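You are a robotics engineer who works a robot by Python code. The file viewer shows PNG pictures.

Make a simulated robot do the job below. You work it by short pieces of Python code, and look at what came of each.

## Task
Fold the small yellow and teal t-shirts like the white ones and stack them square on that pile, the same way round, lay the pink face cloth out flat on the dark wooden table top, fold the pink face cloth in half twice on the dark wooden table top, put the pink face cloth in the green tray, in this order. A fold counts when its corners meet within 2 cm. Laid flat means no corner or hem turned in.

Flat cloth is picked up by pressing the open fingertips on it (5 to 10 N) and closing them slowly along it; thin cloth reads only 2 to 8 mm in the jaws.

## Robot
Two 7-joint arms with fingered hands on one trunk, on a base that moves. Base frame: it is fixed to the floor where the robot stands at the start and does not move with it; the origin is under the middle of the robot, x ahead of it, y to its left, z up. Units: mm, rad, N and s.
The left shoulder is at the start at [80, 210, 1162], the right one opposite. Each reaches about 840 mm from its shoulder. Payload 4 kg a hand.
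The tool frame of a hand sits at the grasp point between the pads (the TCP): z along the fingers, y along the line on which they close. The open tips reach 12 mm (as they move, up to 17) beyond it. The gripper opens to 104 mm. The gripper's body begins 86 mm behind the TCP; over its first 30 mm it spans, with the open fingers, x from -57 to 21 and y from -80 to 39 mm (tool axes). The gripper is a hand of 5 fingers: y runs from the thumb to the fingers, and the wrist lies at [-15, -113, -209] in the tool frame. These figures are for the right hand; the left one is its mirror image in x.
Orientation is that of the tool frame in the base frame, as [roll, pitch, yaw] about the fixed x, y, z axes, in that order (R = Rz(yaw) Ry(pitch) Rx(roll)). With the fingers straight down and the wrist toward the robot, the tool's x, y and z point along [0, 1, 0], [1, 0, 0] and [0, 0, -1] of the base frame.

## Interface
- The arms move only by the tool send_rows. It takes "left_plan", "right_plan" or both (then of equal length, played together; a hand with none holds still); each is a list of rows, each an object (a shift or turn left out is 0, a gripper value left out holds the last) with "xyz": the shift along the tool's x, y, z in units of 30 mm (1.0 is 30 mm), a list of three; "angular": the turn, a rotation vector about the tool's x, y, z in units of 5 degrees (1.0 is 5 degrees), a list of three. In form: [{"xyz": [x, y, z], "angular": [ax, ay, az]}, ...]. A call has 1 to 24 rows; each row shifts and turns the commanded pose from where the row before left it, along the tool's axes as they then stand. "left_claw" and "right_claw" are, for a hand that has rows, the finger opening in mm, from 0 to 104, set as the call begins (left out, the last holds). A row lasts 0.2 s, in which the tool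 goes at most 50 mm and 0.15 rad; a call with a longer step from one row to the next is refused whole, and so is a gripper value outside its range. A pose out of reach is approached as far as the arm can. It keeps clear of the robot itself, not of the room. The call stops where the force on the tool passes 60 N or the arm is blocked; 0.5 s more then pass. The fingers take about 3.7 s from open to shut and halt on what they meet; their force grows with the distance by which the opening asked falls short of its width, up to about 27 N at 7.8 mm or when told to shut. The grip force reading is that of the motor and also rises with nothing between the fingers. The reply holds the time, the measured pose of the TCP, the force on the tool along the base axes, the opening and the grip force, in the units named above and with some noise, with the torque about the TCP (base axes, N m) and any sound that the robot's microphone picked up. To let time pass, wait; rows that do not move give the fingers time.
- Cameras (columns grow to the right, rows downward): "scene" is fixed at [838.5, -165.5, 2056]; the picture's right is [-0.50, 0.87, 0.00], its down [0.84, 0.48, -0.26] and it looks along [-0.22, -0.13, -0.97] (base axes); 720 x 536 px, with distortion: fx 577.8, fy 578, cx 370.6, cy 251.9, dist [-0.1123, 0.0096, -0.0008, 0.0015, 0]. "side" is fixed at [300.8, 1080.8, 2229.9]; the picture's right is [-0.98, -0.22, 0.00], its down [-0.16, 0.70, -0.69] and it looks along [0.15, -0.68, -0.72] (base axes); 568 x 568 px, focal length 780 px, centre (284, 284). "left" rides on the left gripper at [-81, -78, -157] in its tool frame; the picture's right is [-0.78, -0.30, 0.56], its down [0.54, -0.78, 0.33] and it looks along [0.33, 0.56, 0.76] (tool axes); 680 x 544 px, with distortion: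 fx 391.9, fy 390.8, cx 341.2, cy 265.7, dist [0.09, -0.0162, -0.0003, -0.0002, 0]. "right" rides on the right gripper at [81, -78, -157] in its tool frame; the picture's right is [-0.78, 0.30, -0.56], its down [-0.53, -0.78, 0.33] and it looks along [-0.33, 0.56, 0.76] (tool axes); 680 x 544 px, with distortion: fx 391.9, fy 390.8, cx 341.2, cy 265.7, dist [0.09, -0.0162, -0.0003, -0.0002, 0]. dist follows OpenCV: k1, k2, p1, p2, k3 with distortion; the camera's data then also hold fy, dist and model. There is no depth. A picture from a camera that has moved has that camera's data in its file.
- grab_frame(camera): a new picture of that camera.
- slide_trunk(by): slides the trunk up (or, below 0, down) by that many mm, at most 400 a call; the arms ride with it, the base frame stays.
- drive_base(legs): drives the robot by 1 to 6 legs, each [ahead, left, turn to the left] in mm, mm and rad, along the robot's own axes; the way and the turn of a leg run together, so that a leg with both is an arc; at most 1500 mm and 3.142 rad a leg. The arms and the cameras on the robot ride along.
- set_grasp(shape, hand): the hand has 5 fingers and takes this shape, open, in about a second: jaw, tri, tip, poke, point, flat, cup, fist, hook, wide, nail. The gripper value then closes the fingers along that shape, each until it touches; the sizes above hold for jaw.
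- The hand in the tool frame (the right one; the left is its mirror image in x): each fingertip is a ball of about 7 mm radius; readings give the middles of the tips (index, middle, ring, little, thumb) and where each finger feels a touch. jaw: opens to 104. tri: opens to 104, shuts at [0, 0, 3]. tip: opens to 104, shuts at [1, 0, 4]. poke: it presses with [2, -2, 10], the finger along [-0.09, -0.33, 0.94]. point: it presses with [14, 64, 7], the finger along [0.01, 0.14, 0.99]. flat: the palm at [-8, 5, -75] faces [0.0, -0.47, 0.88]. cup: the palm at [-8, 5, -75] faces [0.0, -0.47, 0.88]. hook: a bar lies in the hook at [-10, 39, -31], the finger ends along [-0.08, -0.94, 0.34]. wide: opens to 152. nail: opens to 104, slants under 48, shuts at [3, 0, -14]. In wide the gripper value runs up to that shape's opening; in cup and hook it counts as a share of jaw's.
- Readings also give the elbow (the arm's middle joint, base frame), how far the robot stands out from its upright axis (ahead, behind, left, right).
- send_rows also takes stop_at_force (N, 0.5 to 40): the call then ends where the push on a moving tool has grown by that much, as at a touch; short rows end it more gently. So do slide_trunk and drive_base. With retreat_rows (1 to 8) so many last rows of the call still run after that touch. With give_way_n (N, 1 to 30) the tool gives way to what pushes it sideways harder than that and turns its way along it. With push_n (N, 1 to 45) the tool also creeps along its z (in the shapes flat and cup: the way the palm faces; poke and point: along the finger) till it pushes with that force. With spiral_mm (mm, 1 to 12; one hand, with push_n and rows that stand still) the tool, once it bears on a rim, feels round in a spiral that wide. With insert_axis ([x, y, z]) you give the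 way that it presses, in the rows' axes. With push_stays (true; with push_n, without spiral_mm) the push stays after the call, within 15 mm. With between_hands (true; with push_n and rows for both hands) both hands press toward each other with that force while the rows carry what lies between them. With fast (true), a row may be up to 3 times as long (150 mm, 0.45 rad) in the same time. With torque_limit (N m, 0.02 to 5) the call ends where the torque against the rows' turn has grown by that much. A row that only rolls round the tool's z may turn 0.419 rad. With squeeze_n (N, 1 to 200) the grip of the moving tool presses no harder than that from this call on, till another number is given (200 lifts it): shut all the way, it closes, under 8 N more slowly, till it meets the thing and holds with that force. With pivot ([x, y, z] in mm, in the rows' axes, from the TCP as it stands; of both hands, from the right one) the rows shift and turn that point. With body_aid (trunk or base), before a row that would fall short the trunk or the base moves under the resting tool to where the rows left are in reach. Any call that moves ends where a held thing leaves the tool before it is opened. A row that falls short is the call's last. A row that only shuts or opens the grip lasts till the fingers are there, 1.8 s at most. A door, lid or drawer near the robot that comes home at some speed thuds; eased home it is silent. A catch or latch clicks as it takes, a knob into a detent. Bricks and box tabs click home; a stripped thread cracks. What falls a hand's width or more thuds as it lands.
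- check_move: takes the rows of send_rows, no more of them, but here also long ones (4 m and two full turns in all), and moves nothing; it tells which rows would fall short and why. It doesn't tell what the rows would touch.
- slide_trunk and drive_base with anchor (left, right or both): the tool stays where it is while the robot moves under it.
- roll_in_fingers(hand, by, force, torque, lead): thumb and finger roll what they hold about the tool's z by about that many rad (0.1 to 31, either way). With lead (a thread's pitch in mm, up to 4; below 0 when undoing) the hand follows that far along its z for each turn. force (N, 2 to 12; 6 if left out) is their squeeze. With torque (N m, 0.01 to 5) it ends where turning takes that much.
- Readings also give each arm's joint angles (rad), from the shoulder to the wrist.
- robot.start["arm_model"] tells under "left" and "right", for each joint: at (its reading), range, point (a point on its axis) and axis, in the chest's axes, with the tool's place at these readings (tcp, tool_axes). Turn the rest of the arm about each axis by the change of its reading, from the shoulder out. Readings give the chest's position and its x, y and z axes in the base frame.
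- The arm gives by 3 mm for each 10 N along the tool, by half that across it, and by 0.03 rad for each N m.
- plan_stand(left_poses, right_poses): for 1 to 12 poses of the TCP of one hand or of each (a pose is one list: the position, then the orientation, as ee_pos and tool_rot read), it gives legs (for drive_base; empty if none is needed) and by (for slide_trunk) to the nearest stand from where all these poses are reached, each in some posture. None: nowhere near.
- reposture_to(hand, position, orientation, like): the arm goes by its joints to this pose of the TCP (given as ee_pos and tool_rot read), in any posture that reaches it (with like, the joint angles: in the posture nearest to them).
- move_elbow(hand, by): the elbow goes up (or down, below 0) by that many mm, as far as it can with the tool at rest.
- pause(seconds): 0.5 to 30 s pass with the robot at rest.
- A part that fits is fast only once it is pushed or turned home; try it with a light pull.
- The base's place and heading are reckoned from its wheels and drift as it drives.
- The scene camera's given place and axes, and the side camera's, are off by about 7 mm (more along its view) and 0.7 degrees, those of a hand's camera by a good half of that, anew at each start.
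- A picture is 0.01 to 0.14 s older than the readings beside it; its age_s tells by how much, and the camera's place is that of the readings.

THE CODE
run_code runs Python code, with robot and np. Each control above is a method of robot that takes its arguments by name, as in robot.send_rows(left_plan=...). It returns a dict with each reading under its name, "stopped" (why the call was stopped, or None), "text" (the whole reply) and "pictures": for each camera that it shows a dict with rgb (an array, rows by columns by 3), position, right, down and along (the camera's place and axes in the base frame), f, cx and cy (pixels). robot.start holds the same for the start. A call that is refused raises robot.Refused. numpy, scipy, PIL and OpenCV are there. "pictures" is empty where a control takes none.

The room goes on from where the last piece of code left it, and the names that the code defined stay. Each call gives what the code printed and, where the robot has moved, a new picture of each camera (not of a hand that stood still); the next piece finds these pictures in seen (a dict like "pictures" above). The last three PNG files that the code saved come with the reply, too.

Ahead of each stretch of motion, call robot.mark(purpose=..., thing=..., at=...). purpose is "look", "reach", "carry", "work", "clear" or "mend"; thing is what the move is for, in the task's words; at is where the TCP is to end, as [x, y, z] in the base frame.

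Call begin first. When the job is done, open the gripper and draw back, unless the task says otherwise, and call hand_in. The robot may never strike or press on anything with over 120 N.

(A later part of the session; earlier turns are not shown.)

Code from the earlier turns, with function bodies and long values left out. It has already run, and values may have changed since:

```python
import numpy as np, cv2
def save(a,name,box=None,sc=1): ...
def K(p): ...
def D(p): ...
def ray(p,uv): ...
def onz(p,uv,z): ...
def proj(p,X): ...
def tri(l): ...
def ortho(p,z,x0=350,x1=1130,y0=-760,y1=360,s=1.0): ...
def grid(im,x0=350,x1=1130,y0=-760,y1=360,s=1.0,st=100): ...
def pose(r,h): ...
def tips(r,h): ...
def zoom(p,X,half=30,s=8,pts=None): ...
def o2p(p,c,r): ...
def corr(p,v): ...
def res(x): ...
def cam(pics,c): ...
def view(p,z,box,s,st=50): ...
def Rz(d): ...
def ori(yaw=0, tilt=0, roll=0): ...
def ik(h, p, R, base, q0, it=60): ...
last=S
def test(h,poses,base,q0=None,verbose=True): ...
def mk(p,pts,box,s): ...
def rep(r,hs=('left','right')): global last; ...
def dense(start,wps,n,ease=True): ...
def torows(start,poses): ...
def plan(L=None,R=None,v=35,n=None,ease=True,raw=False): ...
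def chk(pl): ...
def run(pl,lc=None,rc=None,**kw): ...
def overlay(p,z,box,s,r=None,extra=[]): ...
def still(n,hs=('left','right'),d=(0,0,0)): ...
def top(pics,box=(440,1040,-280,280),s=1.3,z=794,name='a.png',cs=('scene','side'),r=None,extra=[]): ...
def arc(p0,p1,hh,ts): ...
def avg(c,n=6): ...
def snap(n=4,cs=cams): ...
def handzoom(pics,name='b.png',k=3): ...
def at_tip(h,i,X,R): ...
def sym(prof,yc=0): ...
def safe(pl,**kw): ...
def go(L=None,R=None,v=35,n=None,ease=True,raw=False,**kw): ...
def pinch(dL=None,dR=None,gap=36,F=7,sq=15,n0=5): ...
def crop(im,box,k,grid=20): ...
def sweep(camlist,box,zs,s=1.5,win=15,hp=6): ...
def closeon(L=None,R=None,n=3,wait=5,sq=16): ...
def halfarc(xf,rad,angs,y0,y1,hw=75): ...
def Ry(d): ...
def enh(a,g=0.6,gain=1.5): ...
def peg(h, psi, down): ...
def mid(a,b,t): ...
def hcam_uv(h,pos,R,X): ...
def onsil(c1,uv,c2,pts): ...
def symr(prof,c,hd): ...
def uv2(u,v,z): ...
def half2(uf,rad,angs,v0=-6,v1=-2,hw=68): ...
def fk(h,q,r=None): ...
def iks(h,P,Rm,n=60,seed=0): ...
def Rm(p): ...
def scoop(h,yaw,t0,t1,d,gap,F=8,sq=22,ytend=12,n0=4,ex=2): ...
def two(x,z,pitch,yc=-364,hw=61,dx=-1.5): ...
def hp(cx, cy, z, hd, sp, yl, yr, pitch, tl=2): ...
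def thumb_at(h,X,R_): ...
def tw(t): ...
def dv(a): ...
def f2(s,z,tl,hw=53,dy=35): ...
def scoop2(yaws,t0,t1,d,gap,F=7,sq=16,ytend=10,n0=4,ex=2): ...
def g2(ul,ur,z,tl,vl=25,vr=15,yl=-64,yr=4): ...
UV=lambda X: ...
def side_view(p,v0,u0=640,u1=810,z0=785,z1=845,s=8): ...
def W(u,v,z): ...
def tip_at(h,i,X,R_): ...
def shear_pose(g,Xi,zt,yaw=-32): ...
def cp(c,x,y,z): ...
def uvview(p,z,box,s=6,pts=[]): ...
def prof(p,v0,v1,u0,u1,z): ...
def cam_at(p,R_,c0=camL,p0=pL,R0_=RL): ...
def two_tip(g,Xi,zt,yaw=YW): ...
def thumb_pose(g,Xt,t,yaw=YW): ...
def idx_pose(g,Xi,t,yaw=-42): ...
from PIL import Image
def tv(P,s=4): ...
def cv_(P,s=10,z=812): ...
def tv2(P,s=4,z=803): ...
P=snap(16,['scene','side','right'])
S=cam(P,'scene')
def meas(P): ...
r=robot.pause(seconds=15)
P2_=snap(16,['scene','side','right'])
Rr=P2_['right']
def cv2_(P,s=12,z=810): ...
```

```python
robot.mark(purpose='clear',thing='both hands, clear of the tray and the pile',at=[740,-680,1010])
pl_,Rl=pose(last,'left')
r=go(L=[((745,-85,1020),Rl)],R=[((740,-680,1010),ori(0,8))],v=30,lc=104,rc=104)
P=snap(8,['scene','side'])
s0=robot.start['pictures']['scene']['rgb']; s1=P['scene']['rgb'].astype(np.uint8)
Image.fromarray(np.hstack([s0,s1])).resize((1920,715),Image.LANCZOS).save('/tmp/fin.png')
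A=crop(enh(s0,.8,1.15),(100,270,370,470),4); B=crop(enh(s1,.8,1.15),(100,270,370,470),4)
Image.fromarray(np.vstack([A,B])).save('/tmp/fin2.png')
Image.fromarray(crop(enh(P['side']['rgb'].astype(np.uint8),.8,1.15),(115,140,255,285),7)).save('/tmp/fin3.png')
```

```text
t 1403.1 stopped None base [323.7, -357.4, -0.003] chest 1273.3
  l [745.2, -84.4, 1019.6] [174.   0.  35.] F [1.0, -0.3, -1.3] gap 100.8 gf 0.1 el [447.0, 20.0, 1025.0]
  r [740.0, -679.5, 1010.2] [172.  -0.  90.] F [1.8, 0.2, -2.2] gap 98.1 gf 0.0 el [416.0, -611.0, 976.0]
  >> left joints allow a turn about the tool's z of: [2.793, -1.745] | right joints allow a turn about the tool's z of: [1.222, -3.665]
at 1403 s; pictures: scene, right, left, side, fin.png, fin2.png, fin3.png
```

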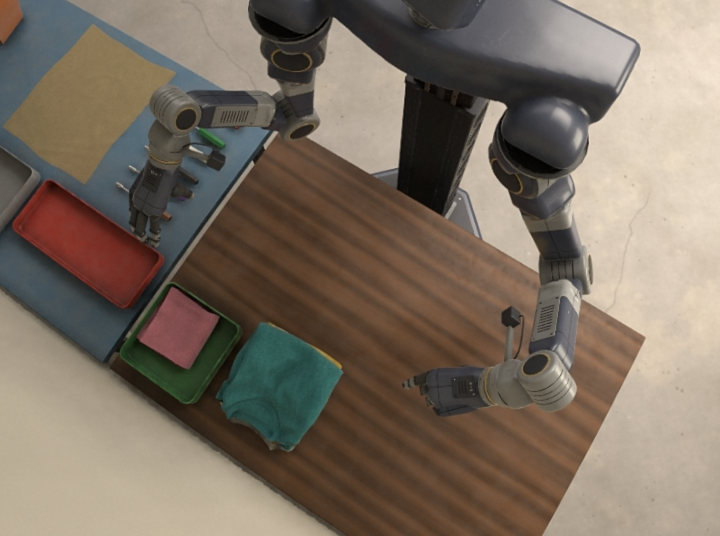

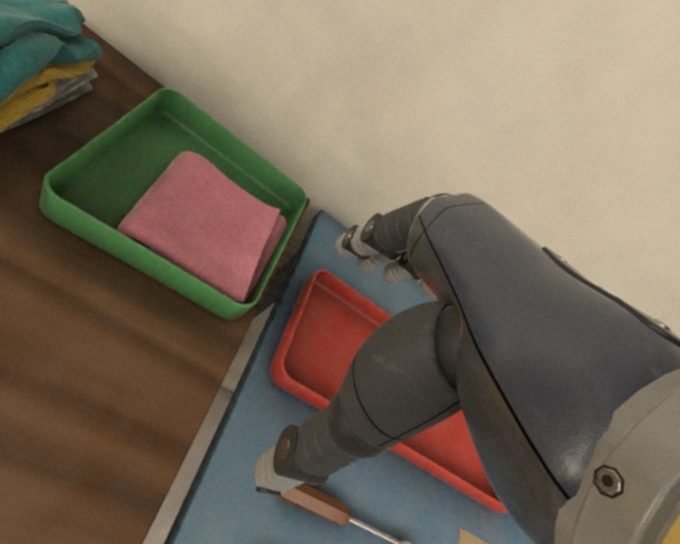

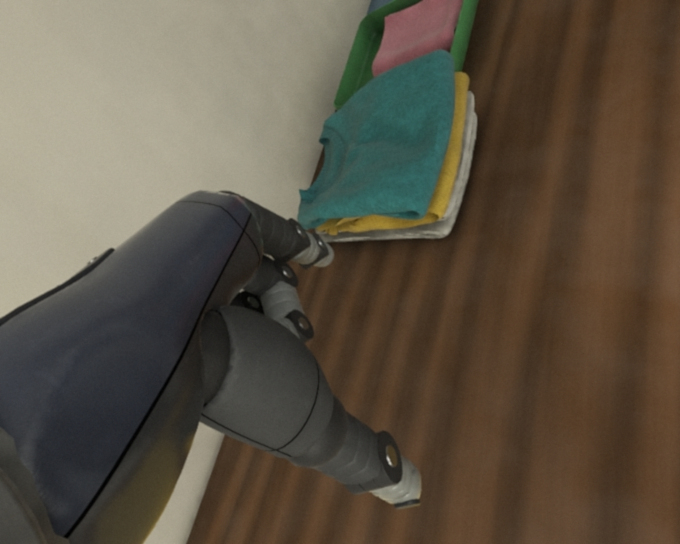

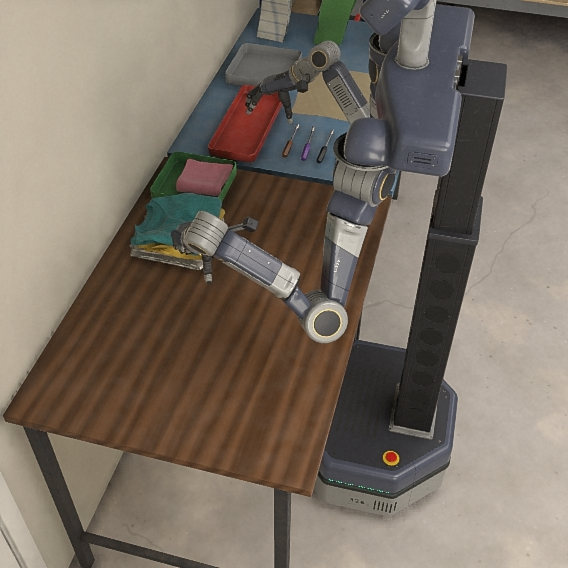

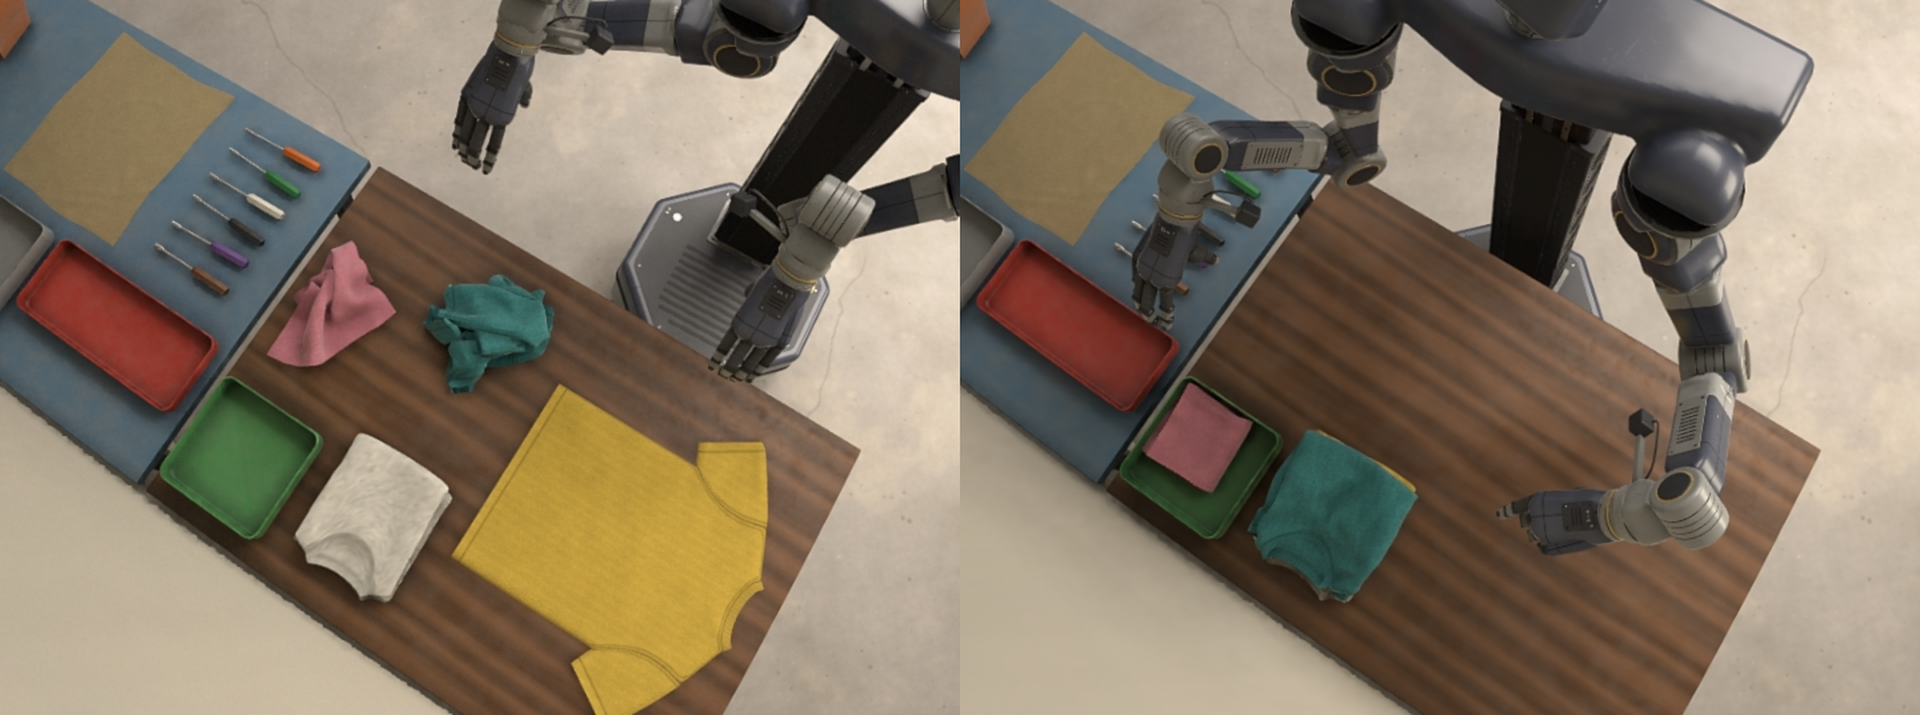

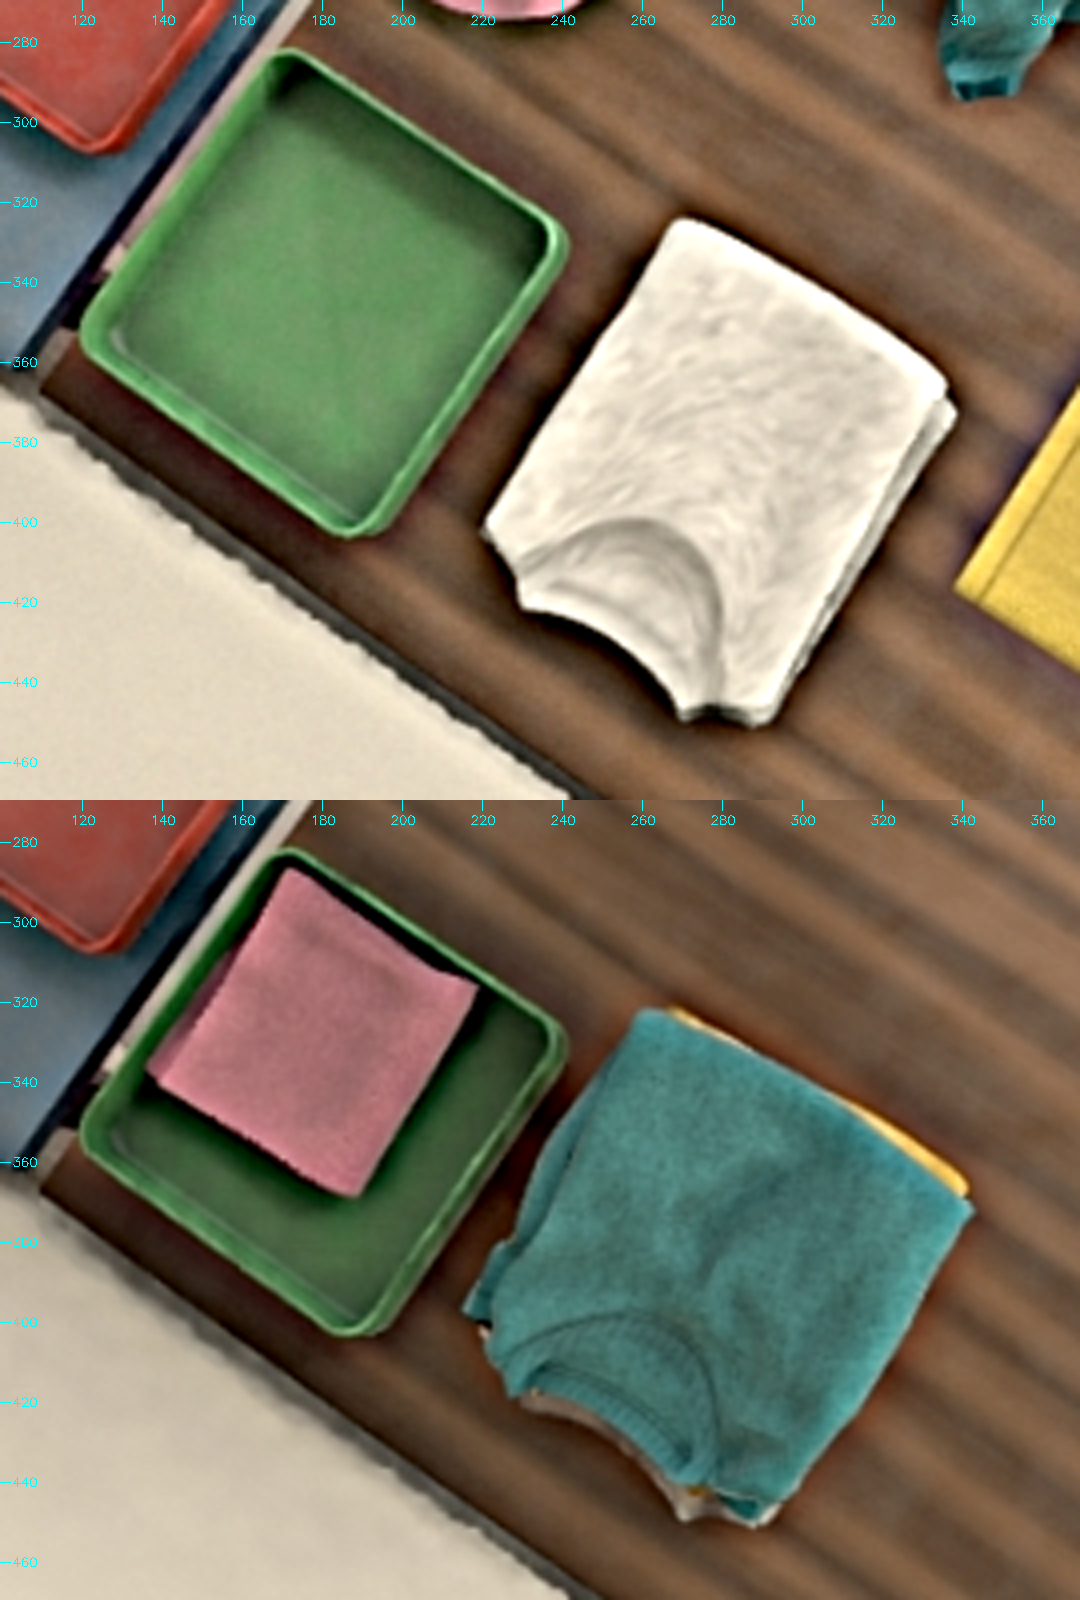

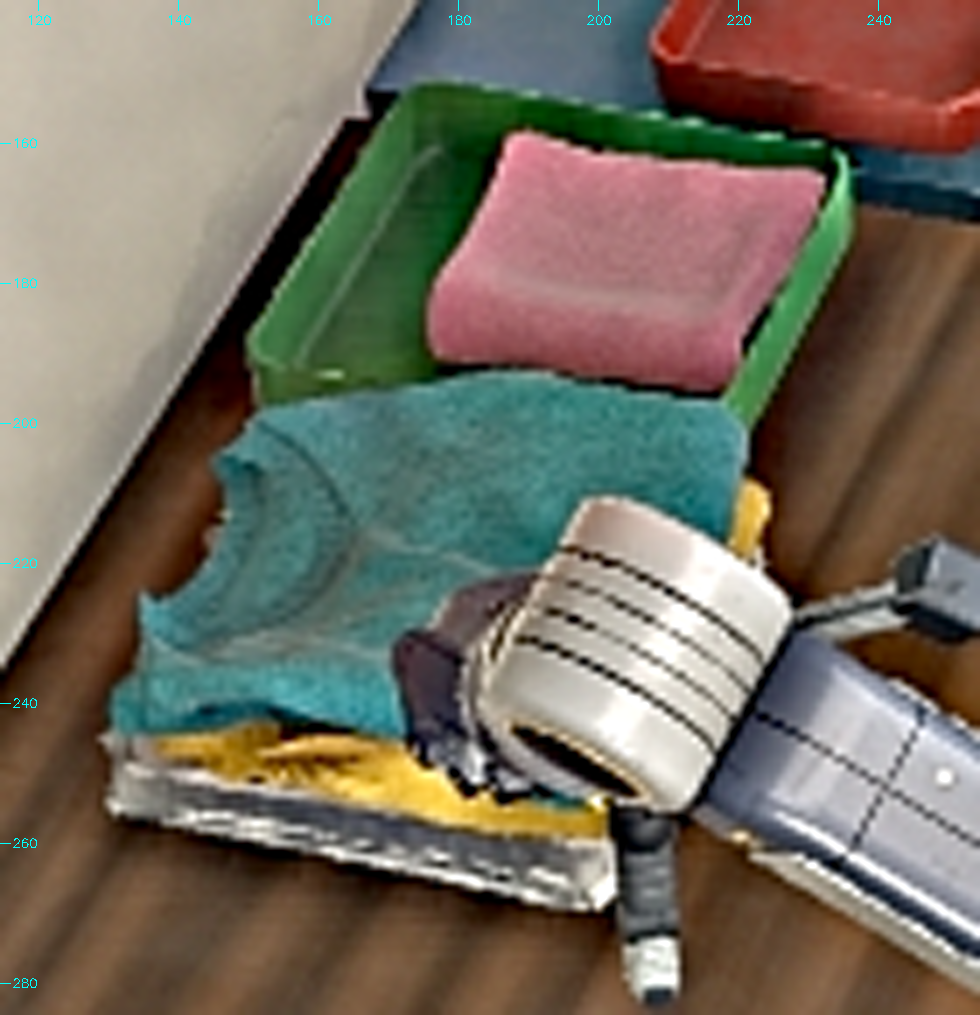

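Request:
hand_in()

```text
Handed in.
```

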